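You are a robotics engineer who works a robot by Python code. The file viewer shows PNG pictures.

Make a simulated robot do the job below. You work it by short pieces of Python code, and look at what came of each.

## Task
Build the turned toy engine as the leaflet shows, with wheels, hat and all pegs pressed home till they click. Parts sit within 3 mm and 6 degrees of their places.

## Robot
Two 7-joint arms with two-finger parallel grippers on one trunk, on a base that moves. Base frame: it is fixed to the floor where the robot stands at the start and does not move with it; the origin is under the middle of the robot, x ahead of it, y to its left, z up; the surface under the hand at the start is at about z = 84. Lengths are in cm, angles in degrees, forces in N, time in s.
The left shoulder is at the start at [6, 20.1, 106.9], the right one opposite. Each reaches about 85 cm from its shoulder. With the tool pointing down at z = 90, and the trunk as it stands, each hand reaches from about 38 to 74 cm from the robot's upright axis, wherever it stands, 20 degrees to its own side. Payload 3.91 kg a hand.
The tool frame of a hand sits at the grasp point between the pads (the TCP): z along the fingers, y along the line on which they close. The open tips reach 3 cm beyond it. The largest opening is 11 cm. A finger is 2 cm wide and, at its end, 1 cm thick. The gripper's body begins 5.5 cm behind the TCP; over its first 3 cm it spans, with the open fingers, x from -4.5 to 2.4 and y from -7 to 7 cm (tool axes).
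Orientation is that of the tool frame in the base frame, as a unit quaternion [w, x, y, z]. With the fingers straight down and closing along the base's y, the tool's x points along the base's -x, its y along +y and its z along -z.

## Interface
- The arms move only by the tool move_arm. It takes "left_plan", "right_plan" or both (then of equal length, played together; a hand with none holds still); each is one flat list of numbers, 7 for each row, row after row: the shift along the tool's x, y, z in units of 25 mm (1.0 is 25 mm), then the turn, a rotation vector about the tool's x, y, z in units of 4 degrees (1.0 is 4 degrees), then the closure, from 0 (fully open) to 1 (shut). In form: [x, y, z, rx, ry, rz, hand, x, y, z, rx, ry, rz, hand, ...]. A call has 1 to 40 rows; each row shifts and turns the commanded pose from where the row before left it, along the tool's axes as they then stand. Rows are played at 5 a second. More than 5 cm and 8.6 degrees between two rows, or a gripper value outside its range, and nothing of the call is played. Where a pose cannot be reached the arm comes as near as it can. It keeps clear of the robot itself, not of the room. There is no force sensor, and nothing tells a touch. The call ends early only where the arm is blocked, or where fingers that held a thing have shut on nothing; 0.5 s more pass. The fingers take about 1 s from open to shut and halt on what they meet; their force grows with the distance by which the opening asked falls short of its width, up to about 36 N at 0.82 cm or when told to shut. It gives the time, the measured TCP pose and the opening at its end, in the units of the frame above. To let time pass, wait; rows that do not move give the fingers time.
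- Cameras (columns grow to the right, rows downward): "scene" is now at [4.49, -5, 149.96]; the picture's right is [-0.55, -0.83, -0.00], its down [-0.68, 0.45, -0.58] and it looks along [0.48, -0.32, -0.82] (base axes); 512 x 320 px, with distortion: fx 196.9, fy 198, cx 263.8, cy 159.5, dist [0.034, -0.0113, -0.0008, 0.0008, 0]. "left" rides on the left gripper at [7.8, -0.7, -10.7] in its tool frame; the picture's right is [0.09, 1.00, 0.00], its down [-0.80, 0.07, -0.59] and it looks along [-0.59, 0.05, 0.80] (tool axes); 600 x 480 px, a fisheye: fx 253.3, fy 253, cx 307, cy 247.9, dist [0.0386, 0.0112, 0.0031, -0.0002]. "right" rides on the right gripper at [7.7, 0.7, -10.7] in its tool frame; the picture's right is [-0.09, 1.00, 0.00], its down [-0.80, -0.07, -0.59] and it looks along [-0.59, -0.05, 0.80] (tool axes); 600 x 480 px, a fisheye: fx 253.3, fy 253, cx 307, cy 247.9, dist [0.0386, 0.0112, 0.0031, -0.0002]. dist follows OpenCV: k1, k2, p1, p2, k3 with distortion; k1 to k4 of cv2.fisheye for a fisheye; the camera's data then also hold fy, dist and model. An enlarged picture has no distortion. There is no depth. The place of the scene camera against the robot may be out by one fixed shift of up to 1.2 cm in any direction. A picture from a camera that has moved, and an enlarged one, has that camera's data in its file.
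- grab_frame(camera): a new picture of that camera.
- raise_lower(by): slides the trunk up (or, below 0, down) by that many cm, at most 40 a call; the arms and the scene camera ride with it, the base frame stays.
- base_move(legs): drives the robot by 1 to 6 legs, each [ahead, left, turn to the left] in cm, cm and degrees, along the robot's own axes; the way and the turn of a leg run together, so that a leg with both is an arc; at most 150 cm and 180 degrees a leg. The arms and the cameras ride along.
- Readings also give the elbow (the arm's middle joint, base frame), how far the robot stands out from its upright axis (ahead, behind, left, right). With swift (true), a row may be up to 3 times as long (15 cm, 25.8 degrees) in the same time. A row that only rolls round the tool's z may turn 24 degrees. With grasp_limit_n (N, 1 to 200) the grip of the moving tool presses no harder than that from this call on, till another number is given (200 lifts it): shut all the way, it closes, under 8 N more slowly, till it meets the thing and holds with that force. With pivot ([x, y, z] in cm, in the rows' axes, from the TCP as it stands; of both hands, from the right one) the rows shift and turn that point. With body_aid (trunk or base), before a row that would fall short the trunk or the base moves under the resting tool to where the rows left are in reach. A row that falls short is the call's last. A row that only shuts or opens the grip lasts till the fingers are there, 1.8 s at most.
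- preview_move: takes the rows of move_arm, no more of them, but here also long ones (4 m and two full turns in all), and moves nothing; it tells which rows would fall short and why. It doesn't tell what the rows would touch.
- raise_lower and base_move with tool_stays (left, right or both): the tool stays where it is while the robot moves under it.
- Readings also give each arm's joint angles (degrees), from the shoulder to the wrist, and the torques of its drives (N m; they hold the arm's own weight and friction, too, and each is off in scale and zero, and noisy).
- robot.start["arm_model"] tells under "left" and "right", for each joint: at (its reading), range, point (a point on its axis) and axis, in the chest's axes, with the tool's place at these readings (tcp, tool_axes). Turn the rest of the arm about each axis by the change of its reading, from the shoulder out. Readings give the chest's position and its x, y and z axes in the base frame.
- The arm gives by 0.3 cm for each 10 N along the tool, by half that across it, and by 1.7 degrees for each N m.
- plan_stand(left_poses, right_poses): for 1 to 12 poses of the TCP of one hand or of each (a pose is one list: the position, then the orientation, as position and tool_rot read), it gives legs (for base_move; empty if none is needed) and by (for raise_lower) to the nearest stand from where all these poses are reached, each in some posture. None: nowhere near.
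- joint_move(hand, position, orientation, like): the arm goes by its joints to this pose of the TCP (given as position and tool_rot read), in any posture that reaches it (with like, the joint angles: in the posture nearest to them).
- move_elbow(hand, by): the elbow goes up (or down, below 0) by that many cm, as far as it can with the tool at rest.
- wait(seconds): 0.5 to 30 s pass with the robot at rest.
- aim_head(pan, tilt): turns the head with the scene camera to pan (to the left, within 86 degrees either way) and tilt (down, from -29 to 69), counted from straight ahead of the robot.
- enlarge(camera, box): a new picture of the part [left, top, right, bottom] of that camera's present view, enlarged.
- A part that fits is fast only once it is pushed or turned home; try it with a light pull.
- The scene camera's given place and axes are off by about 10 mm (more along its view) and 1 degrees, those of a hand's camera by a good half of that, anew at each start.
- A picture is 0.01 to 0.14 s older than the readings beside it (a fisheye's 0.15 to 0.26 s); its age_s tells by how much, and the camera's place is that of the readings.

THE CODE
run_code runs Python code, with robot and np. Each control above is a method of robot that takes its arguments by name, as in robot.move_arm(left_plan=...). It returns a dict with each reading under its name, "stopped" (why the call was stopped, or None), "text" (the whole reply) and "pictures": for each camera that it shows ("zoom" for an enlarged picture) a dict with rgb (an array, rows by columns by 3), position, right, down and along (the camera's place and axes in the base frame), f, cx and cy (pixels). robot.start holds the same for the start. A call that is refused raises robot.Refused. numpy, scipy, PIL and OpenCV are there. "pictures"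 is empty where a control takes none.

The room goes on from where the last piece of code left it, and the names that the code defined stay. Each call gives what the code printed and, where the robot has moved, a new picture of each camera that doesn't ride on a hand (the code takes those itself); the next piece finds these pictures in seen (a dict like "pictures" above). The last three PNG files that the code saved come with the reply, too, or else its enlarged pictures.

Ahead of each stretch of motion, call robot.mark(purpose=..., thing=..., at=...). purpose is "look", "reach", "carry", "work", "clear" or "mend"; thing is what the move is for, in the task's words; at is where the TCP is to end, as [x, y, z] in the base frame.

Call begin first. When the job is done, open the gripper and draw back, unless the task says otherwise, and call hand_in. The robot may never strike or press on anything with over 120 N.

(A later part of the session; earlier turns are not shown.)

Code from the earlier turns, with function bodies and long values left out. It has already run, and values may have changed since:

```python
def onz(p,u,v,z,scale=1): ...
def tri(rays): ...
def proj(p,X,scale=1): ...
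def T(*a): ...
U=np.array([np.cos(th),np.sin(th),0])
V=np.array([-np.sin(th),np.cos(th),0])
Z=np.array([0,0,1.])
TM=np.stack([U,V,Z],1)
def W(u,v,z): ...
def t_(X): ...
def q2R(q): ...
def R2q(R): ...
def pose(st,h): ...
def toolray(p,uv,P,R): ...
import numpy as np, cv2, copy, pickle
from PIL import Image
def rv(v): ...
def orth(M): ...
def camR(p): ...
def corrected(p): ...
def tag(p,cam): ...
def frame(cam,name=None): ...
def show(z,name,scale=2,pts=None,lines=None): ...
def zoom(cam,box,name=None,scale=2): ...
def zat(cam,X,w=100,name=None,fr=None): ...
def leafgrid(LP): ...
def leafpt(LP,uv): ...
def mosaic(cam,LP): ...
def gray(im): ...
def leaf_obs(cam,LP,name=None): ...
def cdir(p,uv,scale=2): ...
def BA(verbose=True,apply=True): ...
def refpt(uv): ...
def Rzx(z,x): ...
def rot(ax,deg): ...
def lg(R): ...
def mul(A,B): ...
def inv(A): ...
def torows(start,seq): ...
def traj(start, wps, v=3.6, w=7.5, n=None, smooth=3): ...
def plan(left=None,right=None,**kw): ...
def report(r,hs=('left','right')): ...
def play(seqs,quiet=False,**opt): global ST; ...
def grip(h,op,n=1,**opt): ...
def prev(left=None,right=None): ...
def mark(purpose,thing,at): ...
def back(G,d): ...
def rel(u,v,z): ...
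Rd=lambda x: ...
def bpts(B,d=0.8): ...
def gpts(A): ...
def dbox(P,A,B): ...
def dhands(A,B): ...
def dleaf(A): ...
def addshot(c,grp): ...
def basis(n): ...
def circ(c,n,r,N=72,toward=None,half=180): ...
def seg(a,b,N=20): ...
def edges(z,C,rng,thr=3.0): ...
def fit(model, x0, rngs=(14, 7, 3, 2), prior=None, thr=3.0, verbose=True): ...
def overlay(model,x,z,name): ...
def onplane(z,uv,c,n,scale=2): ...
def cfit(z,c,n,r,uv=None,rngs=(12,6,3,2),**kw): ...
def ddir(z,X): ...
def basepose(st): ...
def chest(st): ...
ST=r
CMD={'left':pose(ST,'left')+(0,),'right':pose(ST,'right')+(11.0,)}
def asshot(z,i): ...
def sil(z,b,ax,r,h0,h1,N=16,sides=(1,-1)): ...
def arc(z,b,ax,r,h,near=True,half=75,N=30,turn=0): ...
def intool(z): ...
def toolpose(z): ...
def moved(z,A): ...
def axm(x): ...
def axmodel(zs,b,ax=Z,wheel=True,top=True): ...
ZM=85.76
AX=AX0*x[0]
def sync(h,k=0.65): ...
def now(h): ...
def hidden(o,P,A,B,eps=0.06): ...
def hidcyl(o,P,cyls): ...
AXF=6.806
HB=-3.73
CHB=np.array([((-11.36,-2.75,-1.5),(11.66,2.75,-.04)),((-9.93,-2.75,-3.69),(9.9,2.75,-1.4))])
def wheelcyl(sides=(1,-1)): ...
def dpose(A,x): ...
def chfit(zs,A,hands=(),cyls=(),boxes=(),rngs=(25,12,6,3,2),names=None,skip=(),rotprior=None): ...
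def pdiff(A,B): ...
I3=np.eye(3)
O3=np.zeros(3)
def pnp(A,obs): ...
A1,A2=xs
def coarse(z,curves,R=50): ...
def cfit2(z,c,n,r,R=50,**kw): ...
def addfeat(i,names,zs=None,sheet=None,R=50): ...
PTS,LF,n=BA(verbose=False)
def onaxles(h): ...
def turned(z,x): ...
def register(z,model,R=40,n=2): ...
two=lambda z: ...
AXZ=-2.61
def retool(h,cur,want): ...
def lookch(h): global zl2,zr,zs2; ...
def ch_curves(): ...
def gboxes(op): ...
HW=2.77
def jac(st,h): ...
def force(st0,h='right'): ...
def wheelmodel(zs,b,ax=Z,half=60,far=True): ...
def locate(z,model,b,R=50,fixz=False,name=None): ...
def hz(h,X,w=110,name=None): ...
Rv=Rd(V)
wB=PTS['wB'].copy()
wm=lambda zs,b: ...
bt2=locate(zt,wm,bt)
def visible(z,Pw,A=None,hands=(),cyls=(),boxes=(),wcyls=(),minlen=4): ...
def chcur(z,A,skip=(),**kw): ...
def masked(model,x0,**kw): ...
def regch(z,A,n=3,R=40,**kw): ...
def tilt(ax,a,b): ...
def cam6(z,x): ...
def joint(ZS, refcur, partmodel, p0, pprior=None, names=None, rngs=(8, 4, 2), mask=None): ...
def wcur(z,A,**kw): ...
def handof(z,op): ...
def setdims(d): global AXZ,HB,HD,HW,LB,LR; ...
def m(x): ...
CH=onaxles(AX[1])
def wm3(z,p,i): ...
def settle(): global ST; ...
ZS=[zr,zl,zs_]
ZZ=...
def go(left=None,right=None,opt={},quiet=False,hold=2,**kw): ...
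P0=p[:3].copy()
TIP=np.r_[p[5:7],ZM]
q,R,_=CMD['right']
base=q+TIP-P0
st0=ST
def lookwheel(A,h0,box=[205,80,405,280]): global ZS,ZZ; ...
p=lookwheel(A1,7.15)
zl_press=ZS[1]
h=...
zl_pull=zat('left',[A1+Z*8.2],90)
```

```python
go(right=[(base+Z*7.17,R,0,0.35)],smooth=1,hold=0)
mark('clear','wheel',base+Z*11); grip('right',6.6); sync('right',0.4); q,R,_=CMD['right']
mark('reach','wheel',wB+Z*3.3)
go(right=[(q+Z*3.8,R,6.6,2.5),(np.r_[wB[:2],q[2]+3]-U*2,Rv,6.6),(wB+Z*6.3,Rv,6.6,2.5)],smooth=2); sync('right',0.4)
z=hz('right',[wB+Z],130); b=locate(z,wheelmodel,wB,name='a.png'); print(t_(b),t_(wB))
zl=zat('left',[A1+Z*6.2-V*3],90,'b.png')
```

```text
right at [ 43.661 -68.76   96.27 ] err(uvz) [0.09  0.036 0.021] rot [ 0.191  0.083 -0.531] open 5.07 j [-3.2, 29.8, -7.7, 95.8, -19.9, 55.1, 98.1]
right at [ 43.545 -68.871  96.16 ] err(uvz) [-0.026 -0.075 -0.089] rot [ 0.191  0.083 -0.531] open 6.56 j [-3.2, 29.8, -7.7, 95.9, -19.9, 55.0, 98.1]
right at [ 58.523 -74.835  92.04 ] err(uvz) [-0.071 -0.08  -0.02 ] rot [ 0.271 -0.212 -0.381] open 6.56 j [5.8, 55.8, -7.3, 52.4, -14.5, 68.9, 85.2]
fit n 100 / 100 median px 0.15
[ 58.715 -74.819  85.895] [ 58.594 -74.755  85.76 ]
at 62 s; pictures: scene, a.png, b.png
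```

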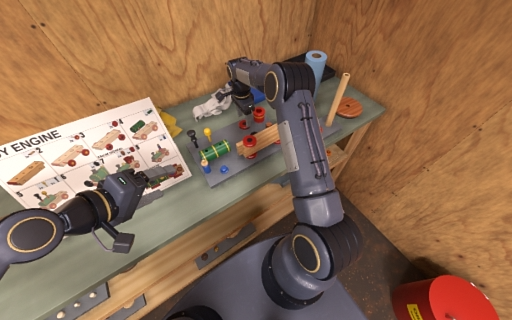

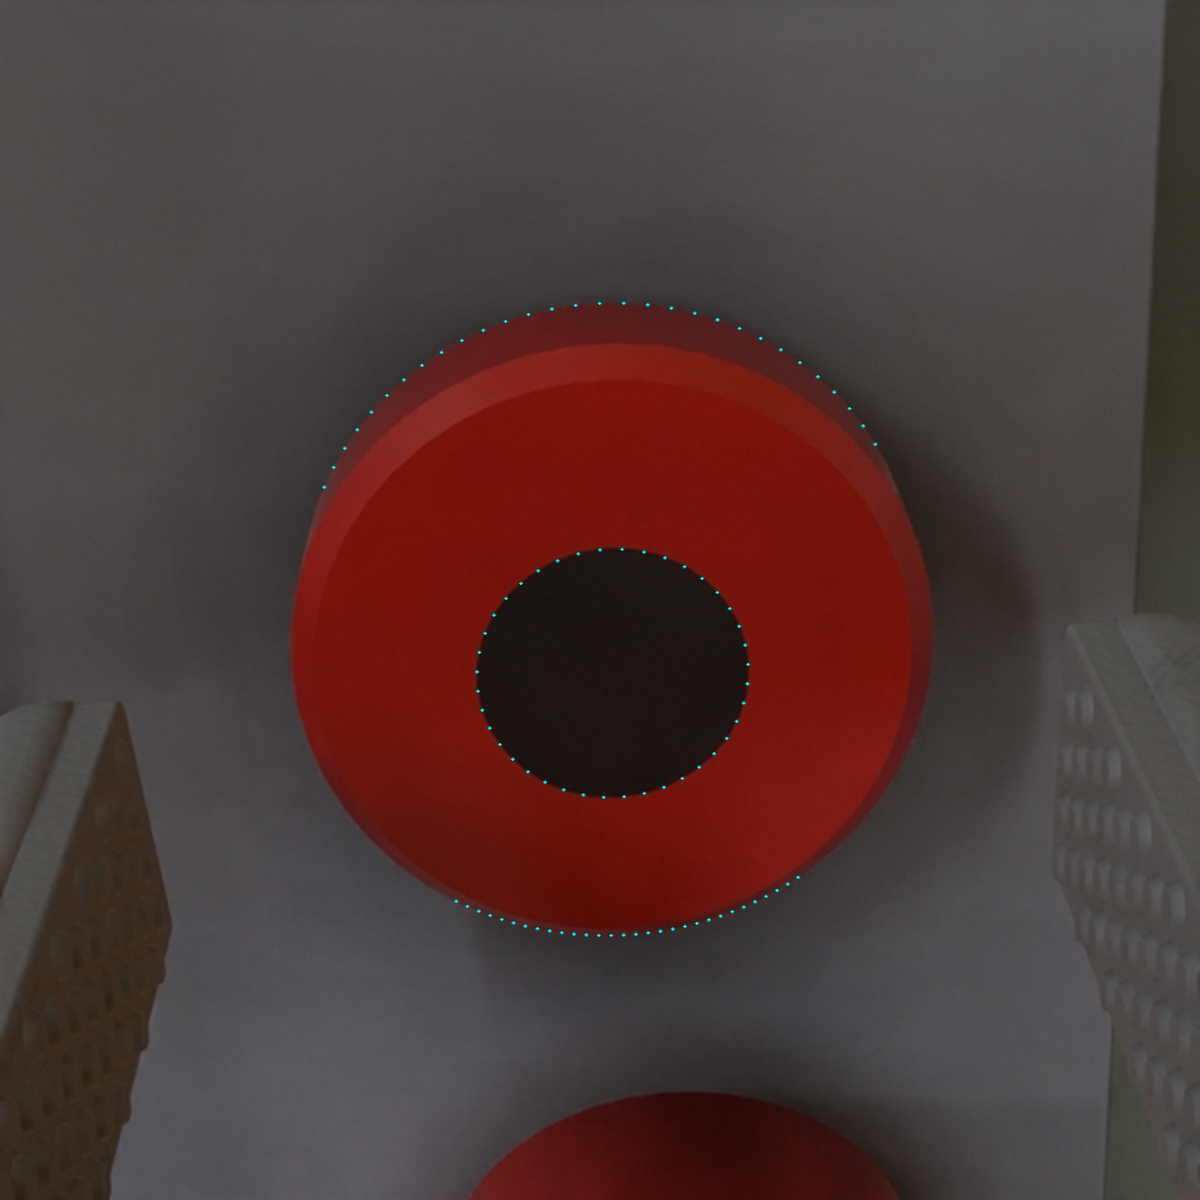

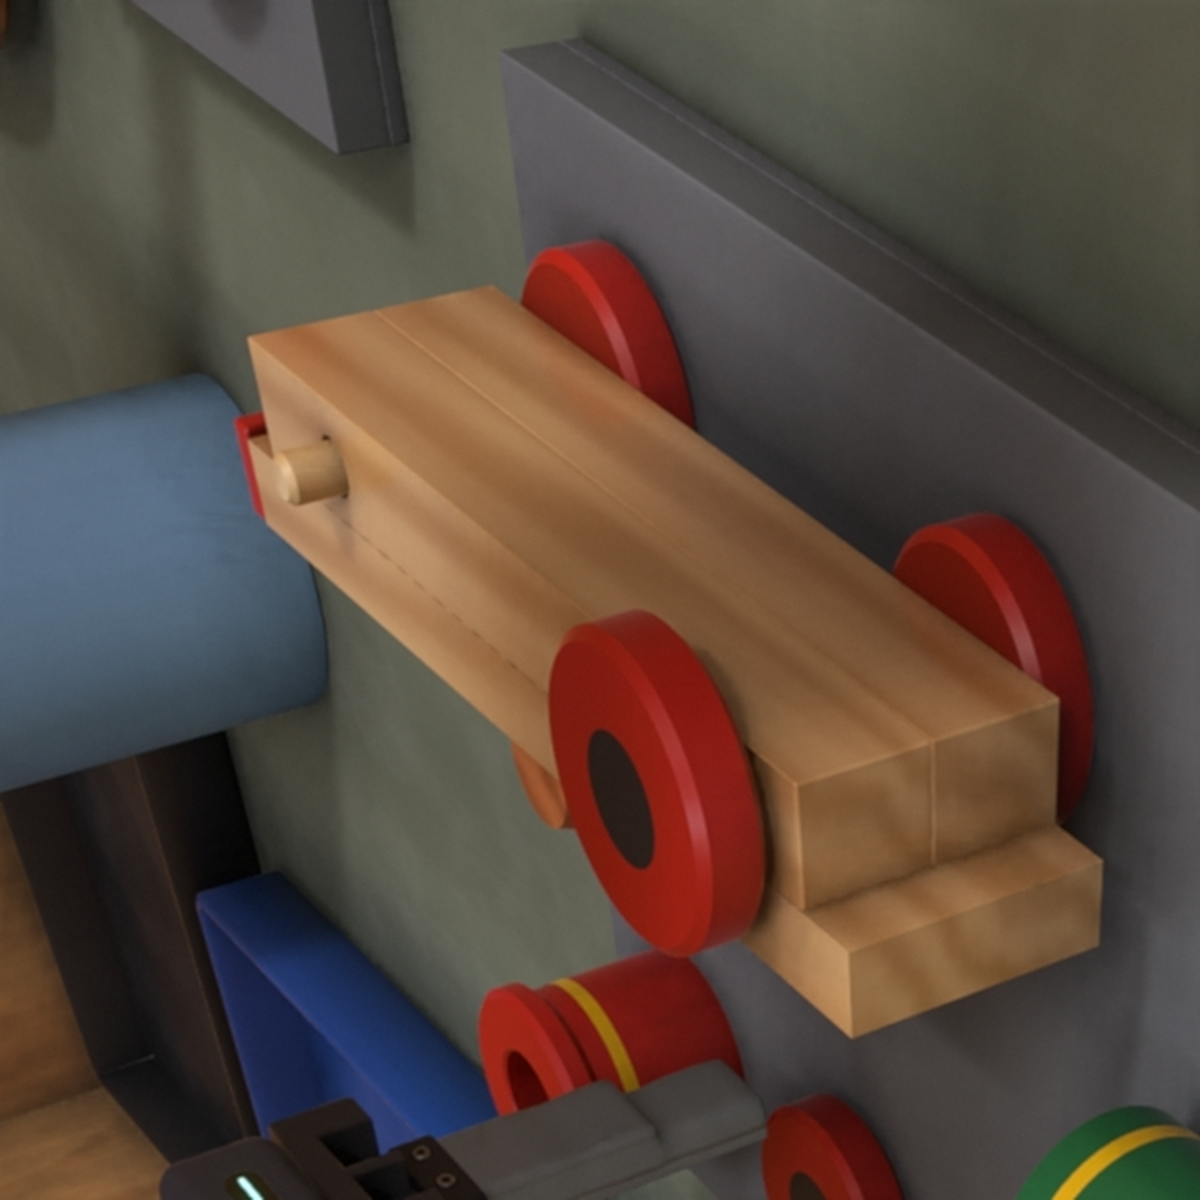

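```python
zl_before=zl
go(right=[(b+Z*3.3,Rv,6.2,2)],smooth=2,hold=0); grip('right',0); sync('right',0.4); assert 4.7<ST['right_opening']<5.4
bt=locate(intool(zoom('right',[230,140,380,290])),wm,np.array([0,0,3.3])); print('wheel in tool',bt)
tip=A2+Z*AX[5]; q,R,_=CMD['right']; tg=tip+Z*1.2-Rv@bt
mark('carry','wheel',tg-Z*2.2)
go(right=[(np.r_[q[:2],tg[2]+1.0],Rv,0,3),(tg+Z*1.2,Rv,0,3),(tg,Rv,0,1.5)],smooth=2); sync('right',0.4)
bt2=locate(intool(zoom('right',[230,140,380,290])),wm,bt); print('wheel in tool',bt2); wb=CMD['right'][0]+CMD['right'][1]@bt2
zr=moved(intool(zoom('right',[175,20,435,280])),CMD['right']); zl=zat('left',[A1+Z*7.2-V*4],90); zs_=zat('scene',[tip+V*5-Z*2],70); ZS=[zr,zl,zs_]
kw=dict(hands=[now('right')],wcyls=[(wb,Z,2.8,-.1,1.6),(A1,Z,2.8,7,8.8),(A2,Z,.6,7,8.4)],skip=('axFR','axBR'))
def wm4(z,p,i):
    m=wm3(z,np.r_[p[:7],1],i)
    return m+wm3(z,np.r_[p[7:10],0,0,0,0,1],i)[:3]
p,ZZ=joint(ZS,[wcur(z,CH,**kw) for z in ZS],wm4,np.r_[wb,0,0,A2[:2],A1+Z*7.2],pprior=lambda p:np.r_[p[5:7]-A2[:2],(p[7:9]-A1[:2])*3]/0.05*0.5,names=['c.png','a.png','b.png'],rngs=(14,8,4,2),mask=dict(hands=[now('right')]))
print('wheel-A2',t_(p[:3]-A2),'tilt',p[3:5],'tip-A2',t_(np.r_[p[5:7],ZM]-A2),'rear',t_(p[7:10]-A1),'kin',t_(wb-A2))
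```

```text
right at [ 58.588 -74.808  89.26 ] err(uvz) [-0.127  0.01   0.065] rot [ 0.181 -0.141  0.192] open 6.16 j [6.7, 58.4, -7.4, 52.4, -14.4, 66.1, 84.6]
right at [ 58.751 -74.758  89.24 ] err(uvz) [0.035 0.061 0.045] rot [0.161 0.02  0.192] open 5.06 j [6.7, 58.5, -7.4, 52.2, -14.4, 66.4, 84.7]
fit n 100 / 100 median px 0.32
wheel in tool [-0.102 -0.004  3.409]
right at [ 43.931 -82.781  98.66 ] err(uvz) [-0.002 -0.153  0.082] rot [0.161 0.02  0.192] open 5.06 j [12.2, 28.1, -9.1, 84.0, -16.2, 62.2, 76.5]
fit n 100 / 100 median px 0.18
wheel in tool [-0.077 -0.003  3.338]
fit n 1099 / 1102 median px 0.16
  right [ 0.039 -0.227 -0.007] [-1.5  1.6 -0.3]
  left [ 0.061 -0.141 -0.   ] [-0.5  3.   1.2]
  scene [ 0.125 -0.297  0.021] [-2.4 -0.5 -0. ]
wheel-A2 [ 0.072 -0.28   9.446] tilt [-0.592 -0.188] tip-A2 [-0.031 -0.016  0.   ] rear [-0.005 -0.023  7.206] kin [ 0.009 -0.012  9.509]
at 68 s; pictures: scene, c.png, a.png, b.png
```

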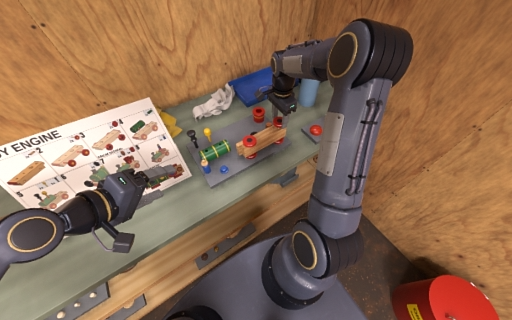

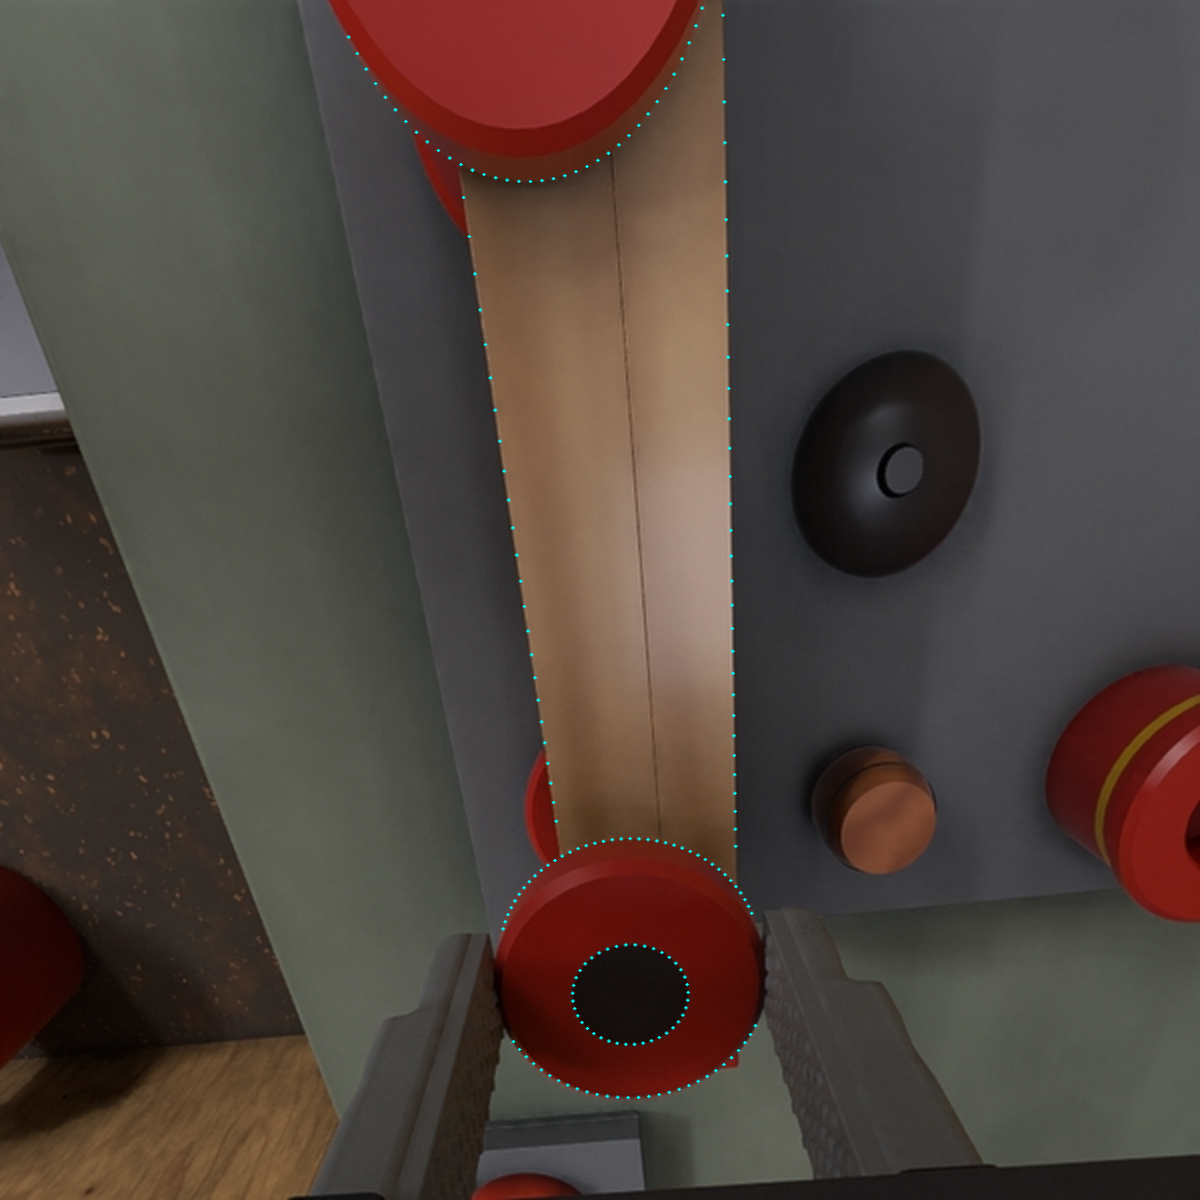

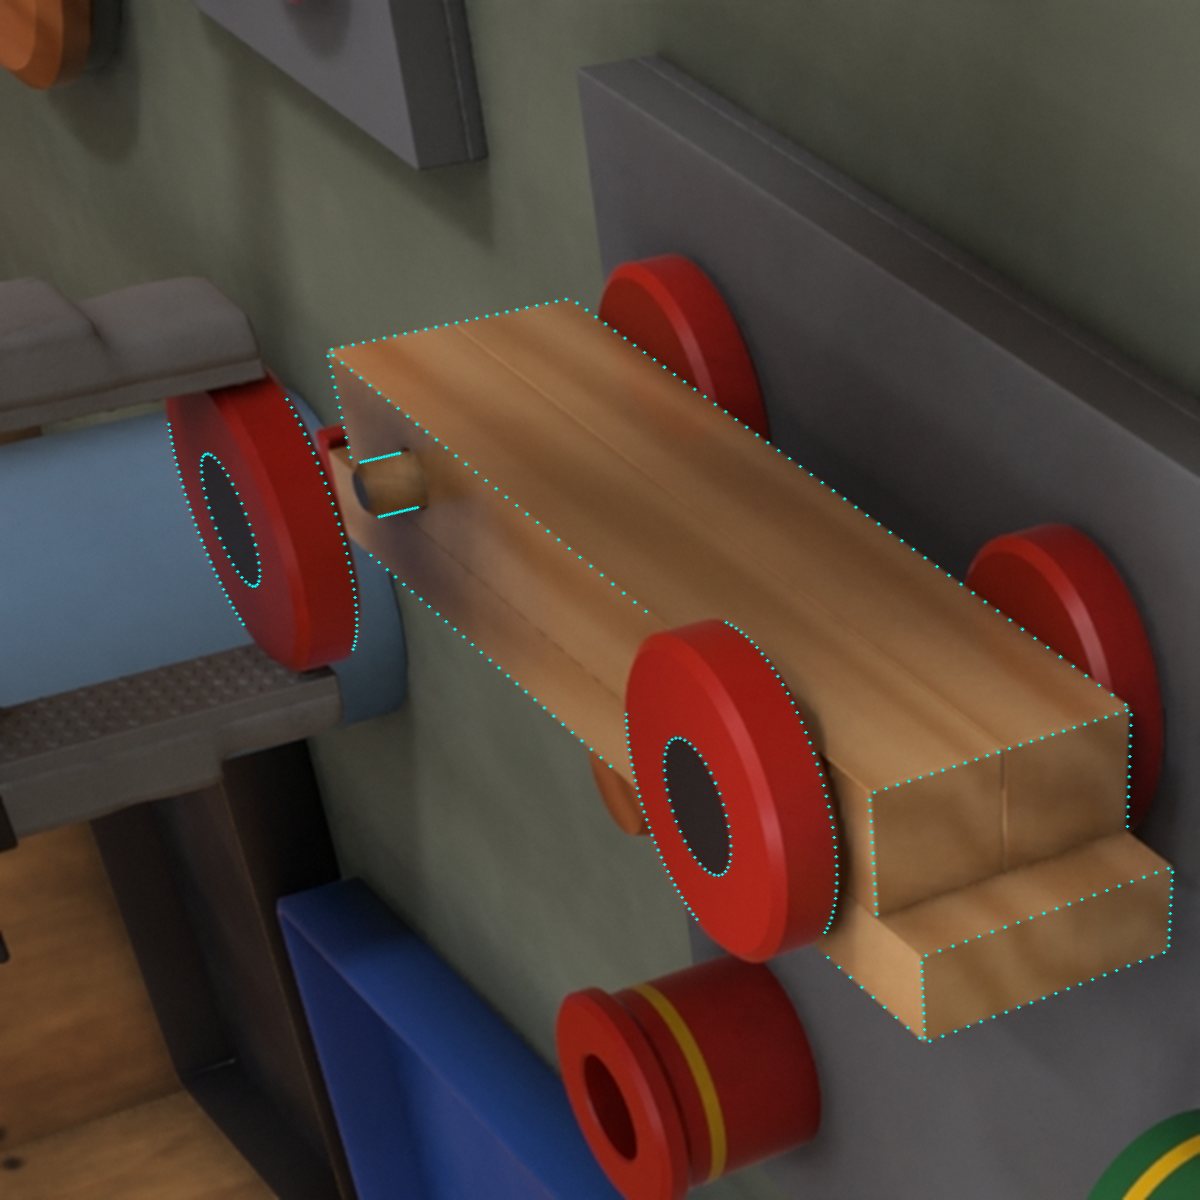

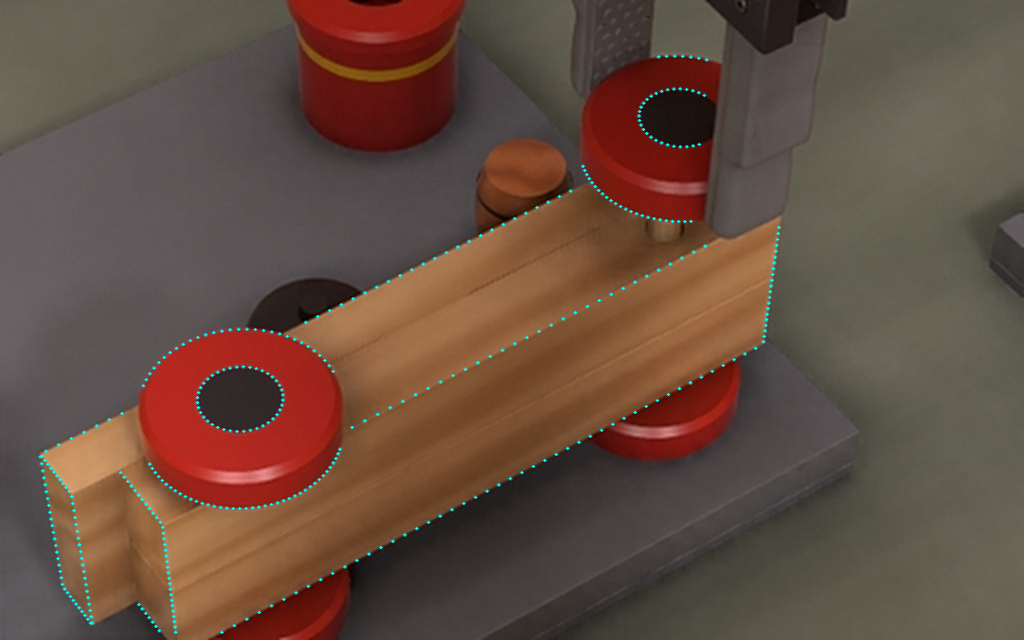

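```python
P0=p[:3].copy(); TIP=np.r_[p[5:7],ZM]; q,R,_=CMD['right']; base=q+TIP-P0
st0=ST; mark('work','wheel',base+Z*7.2)
rh=lambda:round(float(((pose(ST,'right')[0]+toolpose(frame('right'))[0])/2-base)[2]),2)
go(right=[(base+Z*8.8,R,0,0.35),(base+Z*7.25,R,0,0.3)],smooth=1,hold=0); F_=force(st0); print('F',F_,rh())
assert F_[2]<9 and rh()<7.6
go(right=[(base+Z*6.3,R,0,0.25)],smooth=1,hold=1); print('F',force(st0),rh())
zl_press=zat('left',[A1+Z*7.2-V*4],90)
go(right=[(base+Z*7.7,R,0,0.35)],smooth=1); print('F',force(st0),rh())
zl_pull=zat('left',[A1+Z*7.2-V*4],90)
def chdelta(zs,A,kw):
    for z in zs:
        cur=chcur(z,A,**kw); mm=lambda x:[(z,P@dpose(A,x)[1].T+dpose(A,x)[0]) for P in cur]
        x=fit(mm,np.zeros(6),(25,12,6,3,2),prior=lambda x:x/[.3,.3,.3,.02,.02,.05],verbose=False); B=dpose(A,x)
        print([t_(B[0]+B[1]@[t*AXF,0,AXZ]-A[0]-A[1]@[t*AXF,0,AXZ]) for t in (-1,1)])
def same(z,ref):
    M=np.array([[ref['f']/z['f'],0,ref['cx']-z['cx']*ref['f']/z['f']],[0,ref['f']/z['f'],ref['cy']-z['cy']*ref['f']/z['f']]]); return cv2.warpAffine(z['rgb'],M,ref['rgb'].shape[1::-1])
def compare(z0,z1,name):
    b=same(z1,z0); Image.fromarray(np.hstack([b,np.dstack([gray(z0['rgb']),gray(b),gray(b)])])).save(name)
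compare(zl_press,zl_pull,'a.png')
```

```text
right at [ 43.75  -82.466  96.55 ] err(uvz) [-0.088 -0.06   0.139] rot [ 0.129 -0.13   0.138] open 5.06 j [12.6, 29.5, -9.4, 85.9, -16.3, 58.7, 76.8]
F [0.5 0.2 2.2] 7.37
right at [ 43.684 -82.451  96.36 ] err(uvz) [-0.153 -0.046  0.899] rot [-0.083 -0.401 -0.023] open 5.06 j [12.6, 29.8, -9.5, 86.1, -16.3, 57.9, 77.1]
F [-0.  -0.1 19.1] 7.19
right at [ 43.815 -82.48   96.69 ] err(uvz) [-0.022 -0.075 -0.171] rot [0.109 0.031 0.138] open 5.06 j [12.3, 29.4, -9.6, 85.9, -16.3, 58.9, 76.9]
F [ 0.1  0.1 -3.4] 7.54
at 73 s; pictures: scene, a.png
```

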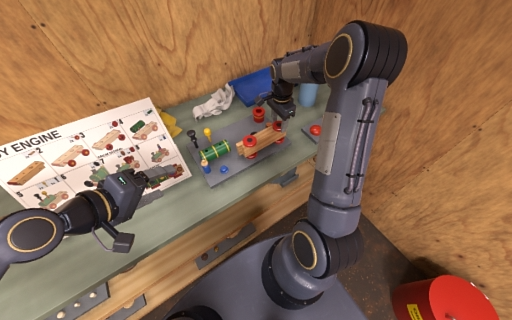

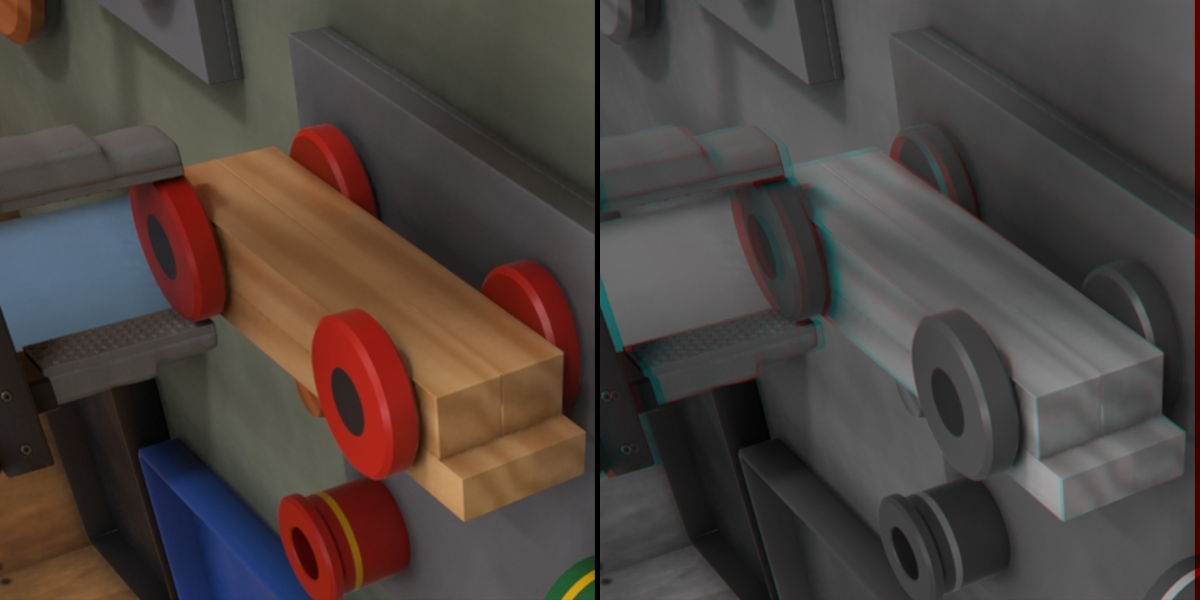

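```python
go(right=[(base+Z*7.17,R,0,0.35)],smooth=1,hold=0)
mark('clear','wheel',base+Z*7.2+V*4); grip('right',6.6); sync('right',0.4); q,R,_=CMD['right']
CH=onaxles(AX[1]); CH=(CH[0]+V*0.23-U*0.07,CH[1])
GR2=(np.array([2.2,-2.3,HB/2]),Rzx([0,1,0],[-1,0,0])); g=mul(CH,GR2)
mark('reach','chassis',g[0])
sq=plan(right=[(q+V*2.5+Z*0.6+U*0.2,R,6.6,1.5),(np.r_[g[0][:2],q[2]+0.6],g[1],6.6,1.5),g+(5.8,1.5)],smooth=1)
wc=np.concatenate([circ(CH[0]+CH[1]@[AXF,-HW-h,AXZ],Z,2.6) for h in (0.4,0.9,1.4)])
print([(round(float(dbox(gpts(a),CH,CHB)),1),round(float(dbox(wc,a,gboxes(a[2]))),1)) for a in sq['right']])
assert min(min(dbox(gpts(a),CH,CHB),dbox(wc,a,gboxes(a[2]))) for a in sq['right'])>0.35
play(sq); grip('right',0,n=2); sync('right',0.4); sync('left',0.4)
zl=zat('left',[A1+Z*5.2-V*4],100); zs_=zat('scene',[(A1+A2)/2+Z*5],80)
CHm=chfit([zl,zs_],CH,hands=[now('right')],cyls=wheelcyl(),rngs=(12,6,3,2),names=['a.png','b.png']); print(pdiff(mul(inv(CHm),CMD['right']),GR2))
s,c=np.sin(np.radians(22)),np.cos(np.radians(22))
GL2=(np.array([-1.6,0,0.0]),Rzx([s,0,-c],[1,0,0]))
H2=(W(39,-41,102),TM@rot(Z,-52)@rot([1,0,0],-35)); q,R,_=CMD['right']
Lw=[mul(H2,back(GL2,8.5))+(7.6,)]; Rw=[(q+Z*9,R,0,2.5),mul(H2,GR2)+(0,)]
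sq=plan(Lw,Rw)
tops=np.array([PTS['drv'],PTS['funfoot']+Z*9.5,PTS['domefoot']+Z*8,PTS['bh1'],PTS['bh2'],PTS['cab']]); EB=np.array([((-11.4,-4.4,-5.2),(11.8,4.4,0.1))])
for a,l in zip(sq['right'],sq['left']):
    C=mul(a,inv(GR2)); a=a[:2]+(3.8,); print(t_(a[0]),round(dbox(gpts(l),C,EB),1),round(dbox(tops,C,EB),1),dhands(a,l),dleaf(l))
print(dhands(GL2+(7.6,),GR2+(5.7,)))
prev(sq['left']+[mul(H2,GL2)+(7.6,)],sq['right']+[sq['right'][-1]])
```

```text
right at [ 43.74  -82.509  96.36 ] err(uvz) [-0.098 -0.104  0.029] rot [0.27  0.05  0.138] open 5.06 j [12.5, 29.7, -9.6, 86.1, -16.2, 58.4, 76.8]
right at [ 43.709 -82.466  96.23 ] err(uvz) [-0.129 -0.06  -0.101] rot [0.25  0.211 0.138] open 6.6 j [12.5, 29.8, -9.6, 86.0, -16.2, 58.5, 76.8]
[(1.1, 0.7), (1.4, 0.8), (1.6, 1.2), (1.7, 1.7), (1.3, 1.8), (1.2, 1.7), (1.1, 1.6), (1.1, 1.6)]
right at [ 44.386 -77.906  92.32 ] err(uvz) [-0.027 -0.028  0.04 ] rot [-0.161 -0.022 -0.256] open 5.79 j [9.5, 33.6, -8.3, 91.0, -18.9, 51.3, 83.7]
right at [ 44.407 -77.952  92.27 ] err(uvz) [-0.006 -0.074 -0.01 ] rot [-0.069 -0.091 -0.256] open 3.78 j [9.6, 33.7, -8.3, 90.9, -18.9, 51.3, 83.6]
fit n 428 / 430 median px 0.48
(array([0.071, 0.182, 0.187]), array([-0.02,  0.03, -0.25]))
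[ 44.426 -77.913  92.588] 27.7 6.6 26.07 21.71
[ 44.426 -77.913  93.446] 27.1 6.6 25.88 21.76
[ 44.426 -77.913  94.831] 26.3 6.6 25.67 21.86
[ 44.426 -77.913  96.547] 25.3 6.6 25.6 22.03
[ 44.426 -77.913  98.262] 24.6 6.7 25.71 22.07
[ 44.372 -77.632  99.782] 23.9 6.9 25.64 21.14
[ 44.174 -76.604 100.786] 22.8 7.1 24.98 20.26
[ 43.833 -74.829 101.273] 21.3 7.3 23.82 19.42
[ 43.376 -72.45  101.343] 19.2 7.8 22.14 18.64
[ 42.91  -70.025 101.38 ] 17.0 6.0 20.39 17.93
[ 42.444 -67.6   101.417] 15.0 5.0 18.87 17.28
[ 41.978 -65.175 101.455] 13.3 5.1 17.7 16.7
[ 41.512 -62.749 101.492] 11.6 5.2 16.44 16.2
[ 41.046 -60.324 101.529] 10.0 5.1 14.8 15.78
[ 40.58  -57.899 101.567] 7.4 5.0 12.44 15.44
[ 40.114 -55.474 101.604] 5.1 4.6 10.2 15.18
[ 39.647 -53.049 101.641] 3.6 4.0 8.44 14.79
[ 39.181 -50.623 101.679] 3.2 3.2 7.52 14.45
[ 38.715 -48.198 101.716] 3.8 2.3 7.52 14.19
[ 38.339 -46.239 101.746] 4.3 2.3 5.47 14.03
[ 38.106 -45.027 101.765] 4.6 2.8 4.4 13.95
[ 38.016 -44.56  101.772] 4.6 3.1 4.06 13.83
1.97
every row is in reach
at 77 s; pictures: scene, a.png, b.png
```

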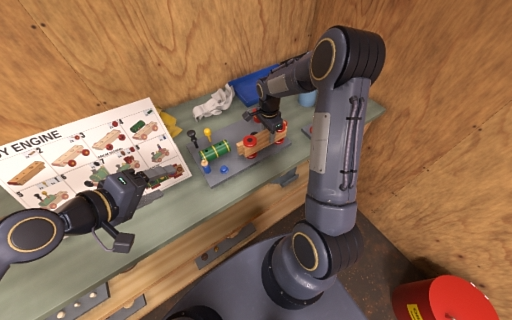

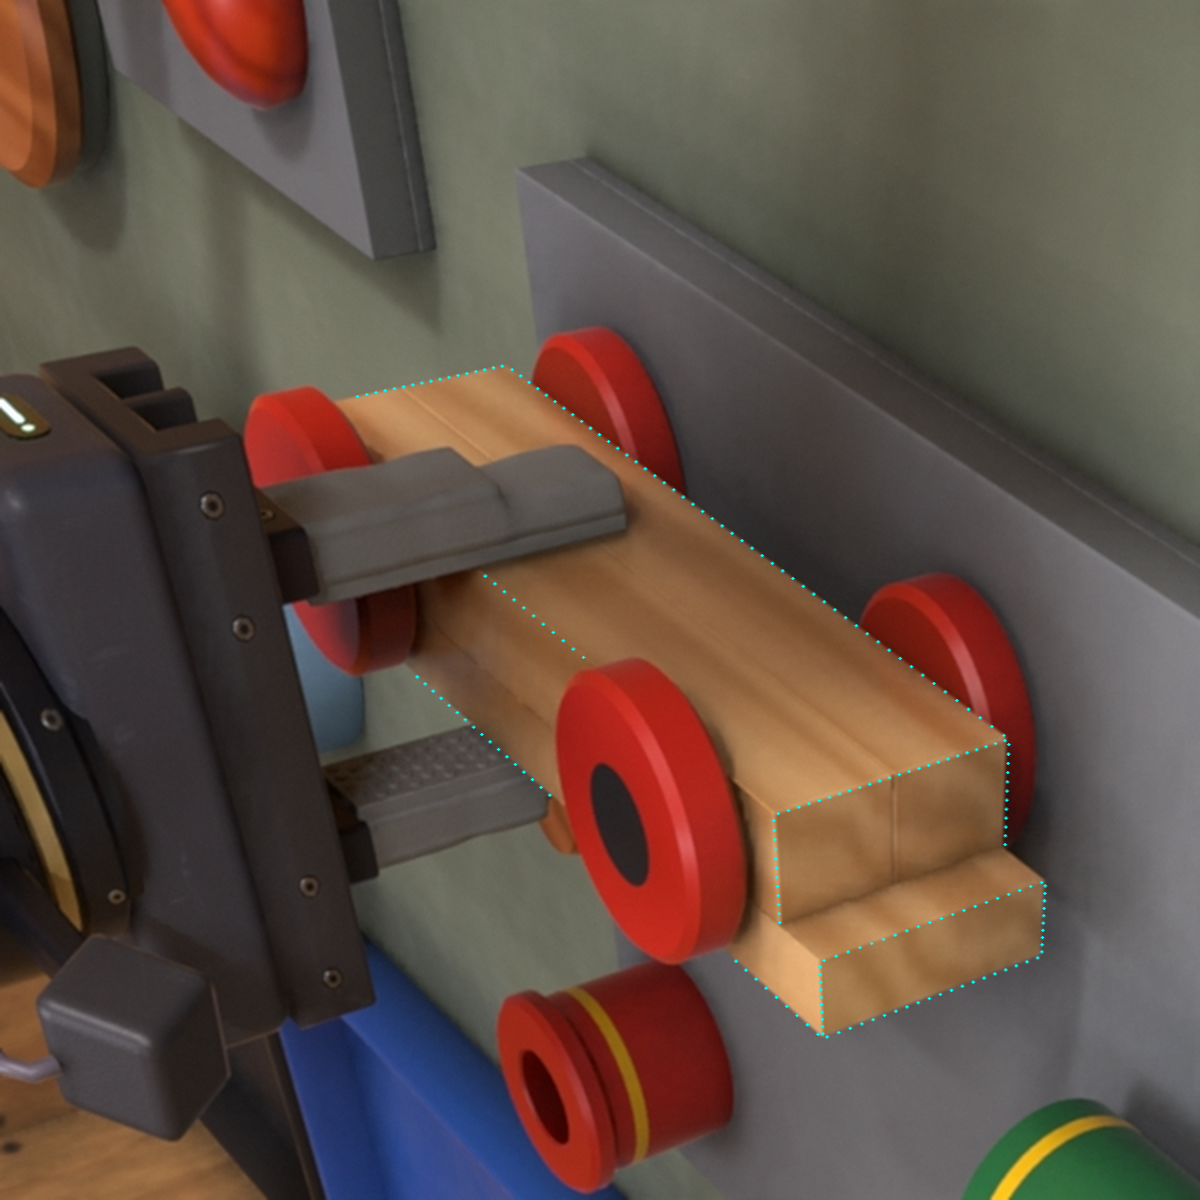

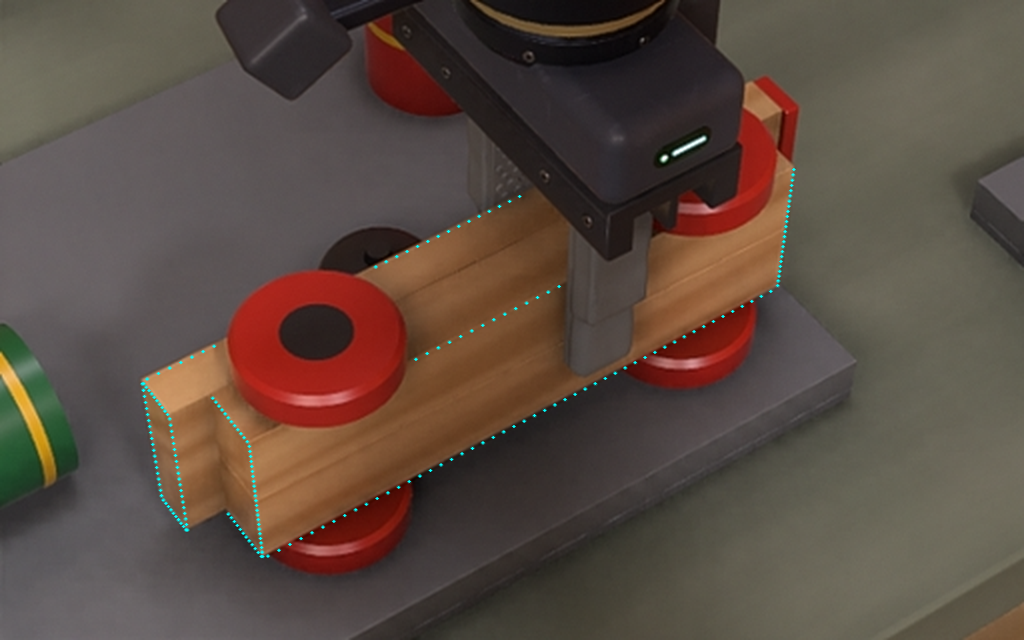

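```python
H2=(W(39,-40.5,103.5),TM@rot(Z,-52)@rot([1,0,0],-35))
Lw=[mul(H2,back(GL2,9))+(7.6,)]; Rw=[(q+Z*10,R,0,2.5),mul(H2,GR2)+(0,)]
sq=plan(Lw,Rw)
c1=min(dbox(gpts(l),mul(a,inv(GR2)),EB) for a,l in zip(sq['right'],sq['left'])); c2=min(dbox(tops,mul(a,inv(GR2)),EB) for a in sq['right']); print(c1,c2); assert min(c1,c2)>2.2
mark('carry','chassis',Rw[-1][0]); go(Lw,Rw); sync('left',0.5); sync('right',0.5); print(ST['text'])
CH=mul(CMD['right'],inv(GR2))
zl=moved(intool(zoom('left',[190,55,420,285])),CMD['left']); zs_=zat('scene',[CH[0]],130)
CHm=chfit([zl],CH,hands=[now('right'),now('left')],cyls=wheelcyl(),rngs=(20,12,6,3,2),names=['a.png']); print(pdiff(CHm,CH))
CHs=chfit([zs_],CH,hands=[now('right'),now('left')],cyls=wheelcyl(),rngs=(6,3,2),names=['b.png']); print(pdiff(CHs,CH))
```

```text
3.5588091109317554 3.545511474873149
left at [ 39.745 -33.582 110.41 ] err(uvz) [0.034 0.053 0.074] rot [-0.051 -0.075  0.149] open 7.59 j [22.1, 27.9, 39.7, 90.0, 4.0, 73.3, 151.0]
right at [ 38.041 -44.066 103.31 ] err(uvz) [ 0.024 -0.006  0.038] rot [-0.059  0.072 -0.271] open 3.78 j [-50.6, 20.5, -28.3, 132.9, -21.9, -17.3, 95.5]
clock: 82.1
left_position: [30.44, -42.2, 110.41]
left_tool_rot: [0.347, 0.817, -0.461, -0.007]
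left_opening: 7.59
left_joint angles: [22.1, 27.9, 39.7, 90.0, 4.0, 73.3, 151.0]
left_joint torques: [-5.3, -10.33, 4.72, -5.91, 0.51, 0.06, -0.09]
left_elbow: [13.96, -10.53, 132.91]
right_position: [26.25, -51.96, 103.31]
right_tool_rot: [0.252, 0.485, 0.743, 0.386]
right_opening: 3.78
right_joint angles: [-50.6, 20.5, -28.3, 132.9, -21.9, -17.3, 95.5]
right_joint torques: [-2.63, -8.2, 1.31, -6.08, 0.01, -1.51, 0.16]
right_elbow: [-7.04, -65.58, 139.78]
left joints allow a turn about the tool's z of: [360.0, -30.0]
right joints allow a turn about the tool's z of: [230.0, -350.0]
trunk travel left (down, up): [-51.3, 7.7]
robot x, y, heading: [-14.87, -40.48, -14.3]
stands out: [55.4, 28.7, 43.9, 29.8]
chest position: [-14.56, -40.61, 106.89]
chest axes: [[0.9694, -0.2454, -0.0018], [0.2454, 0.9694, -0.0004], [0.0019, 0.0, 1.0]]
head pan, tilt: [-33.5, 54.7]
fit n 208 / 208 median px 0.17
(array([-0.042, -0.138, -0.02 ]), array([-0.69,  0.43, -0.17]))
fit n 211 / 213 median px 0.12
(array([ 0.022, -0.135,  0.005]), array([-0.01, -0.02, -0.29]))
at 82 s; pictures: scene, a.png, b.png
```

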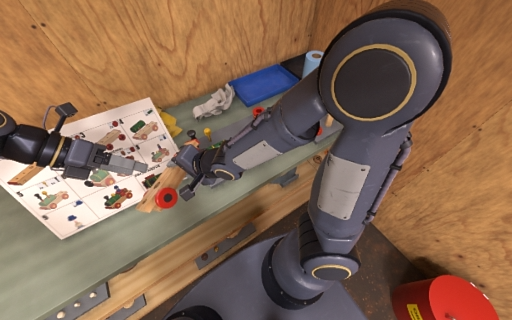

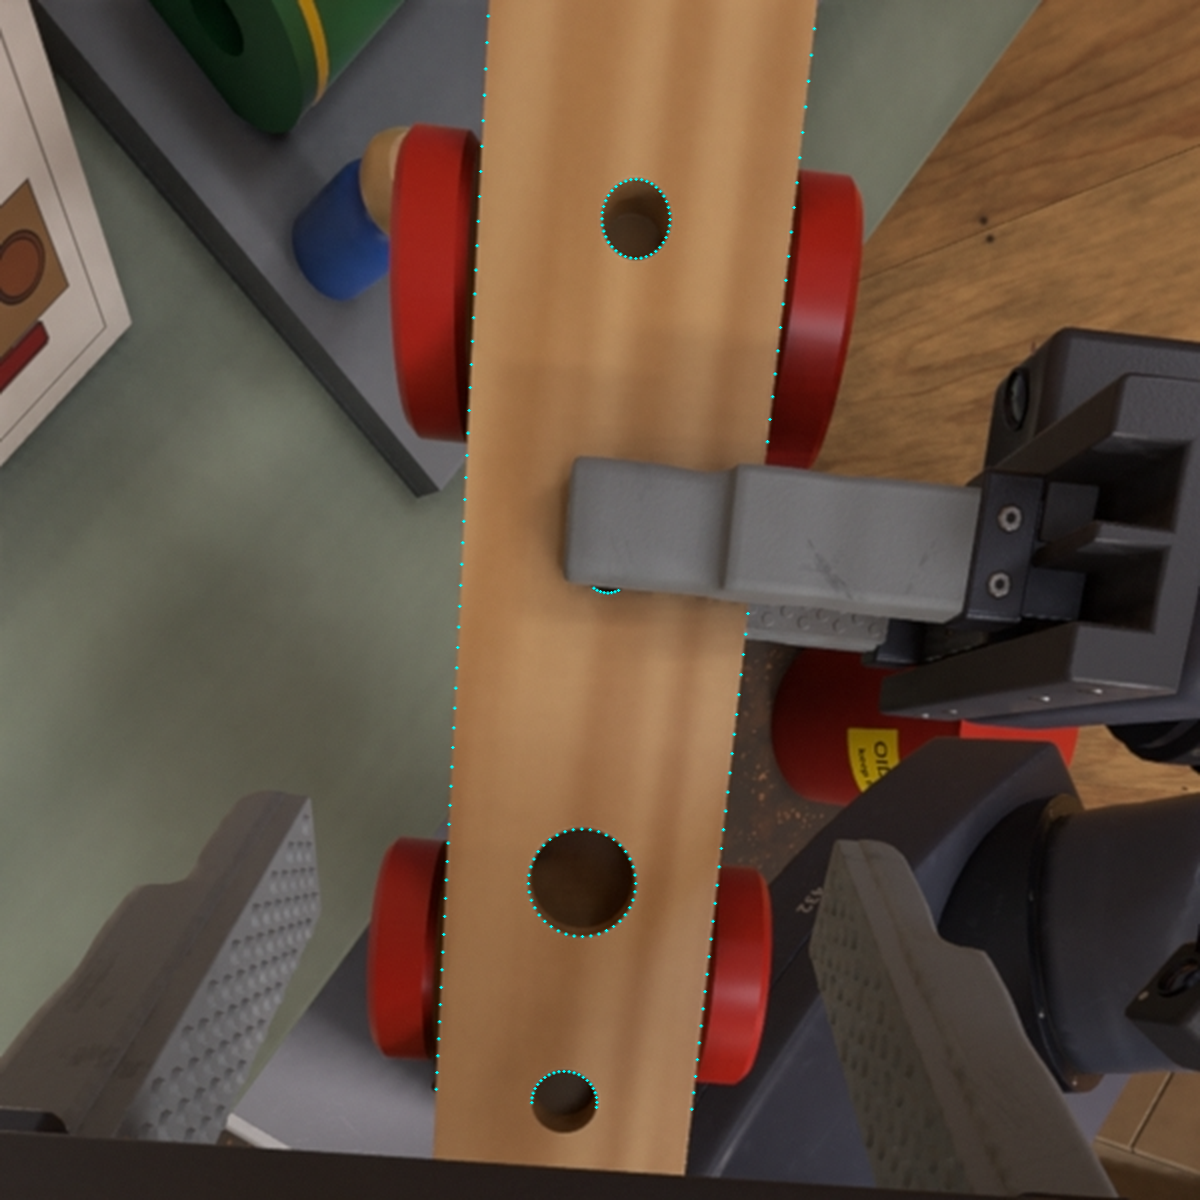

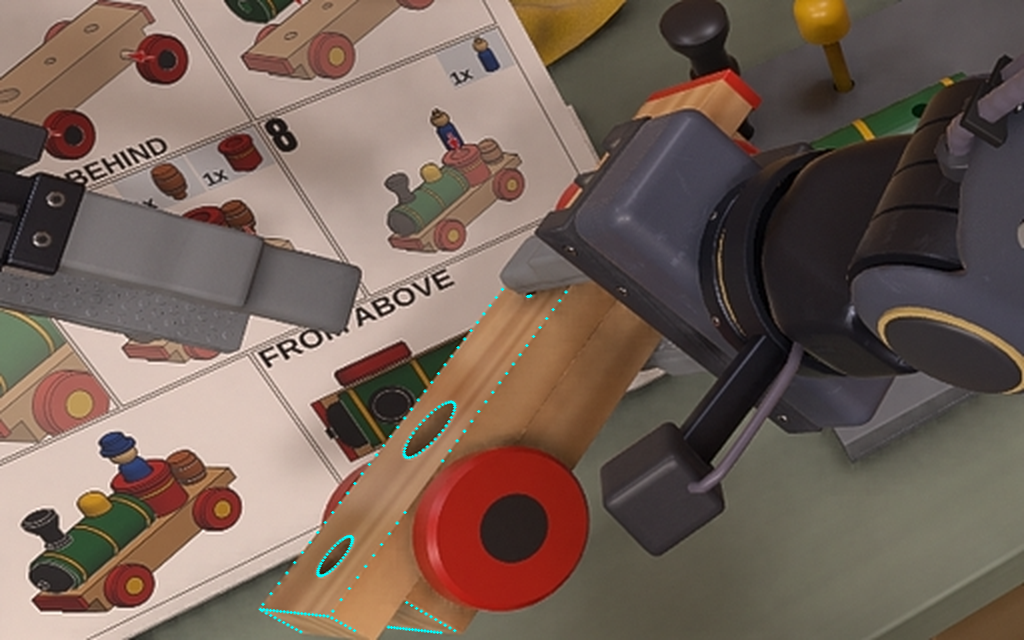

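```python
CH=(CH[0]+CH[1]@[0,-0.13,0],CH[1]@rv(np.radians([-0.2,0.1,-0.2])))
g=mul(CH,GL2); mark('reach','chassis',g[0])
go(left=[g+(7.0,2.5)],smooth=2,hold=0); grip('left',0,n=2); assert 5.3<ST['left_opening']<5.8
zl=intool(zoom('left',[175,20,435,280])); C1=chfit([zl],inv(GL2),hands=[(O3,I3,5.6),mul(inv(GL2),GR2)+(3.8,)],cyls=wheelcyl(),rngs=(20,12,6,3,2)); print(pdiff(C1,inv(GL2)))
pr=back(CMD['right'],7); mark('clear','chassis',pr[0]); grip('right',5.7); go(right=[pr+(6,3)],smooth=2,hold=1)
zl=intool(zoom('left',[175,20,435,280])); C2=chfit([zl],C1,hands=[(O3,I3,5.6)],cyls=wheelcyl(),rngs=(20,12,6,3,2),names=['a.png']); print(pdiff(C2,inv(GL2)))
sync('left',0.4); sync('right',0.4)
ZT=83.97; EN=(W(37.7,-25,ZT+5.1),TM@rot(Z,-90)); tl=mul(EN,inv(C2))
Lw=[(tl[0]+Z*5,tl[1],0),(tl[0]+Z*0.8,tl[1],0,2)]; sq=plan(Lw)
print([round(float(dbox(gpts(now('right')),mul(a,C2),EB)),1) for a in sq['left']],min(dleaf(a[:2]+(5.6,)) for a in sq['left'])); prev(sq['left'])
```

```text
left at [ 37.927 -39.312 103.39 ] err(uvz) [-0.013 -0.038 -0.216] rot [0.051 0.052 0.605] open 6.98 j [17.5, 34.1, 38.9, 99.3, 1.1, 57.8, 153.9]
left at [ 37.939 -39.32  103.39 ] err(uvz) [-0.001 -0.045 -0.216] rot [-0.018  0.257  0.1  ] open 5.58 j [17.5, 34.4, 38.9, 99.0, 1.1, 58.2, 153.7]
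fit n 121 / 125 median px 0.27
(array([-0.111, -0.058,  0.302]), array([0.64, 2.58, 0.38]))
right at [ 38.045 -44.086 103.33 ] err(uvz) [ 0.036 -0.051  0.024] rot [-0.011  0.118 -0.1  ] open 5.71 j [-50.6, 20.4, -28.3, 132.8, -21.8, -17.0, 95.5]
right at [ 33.442 -47.738 107.42 ] err(uvz) [-0.045 -0.184  0.094] rot [0.197 0.098 0.087] open 5.97 j [-73.4, 1.9, -48.3, 138.9, 0.3, -4.7, 69.5]
fit n 162 / 162 median px 0.23
(array([-0.083,  0.002,  0.18 ]), array([ 0.16,  2.16, -0.01]))
[2.2, 3.1, 4.1, 4.7, 5.1, 6.3, 8.6, 11.1, 13.4, 14.8, 15.6, 15.8] 6.59
every row is in reach
at 87 s; pictures: scene, a.png
```

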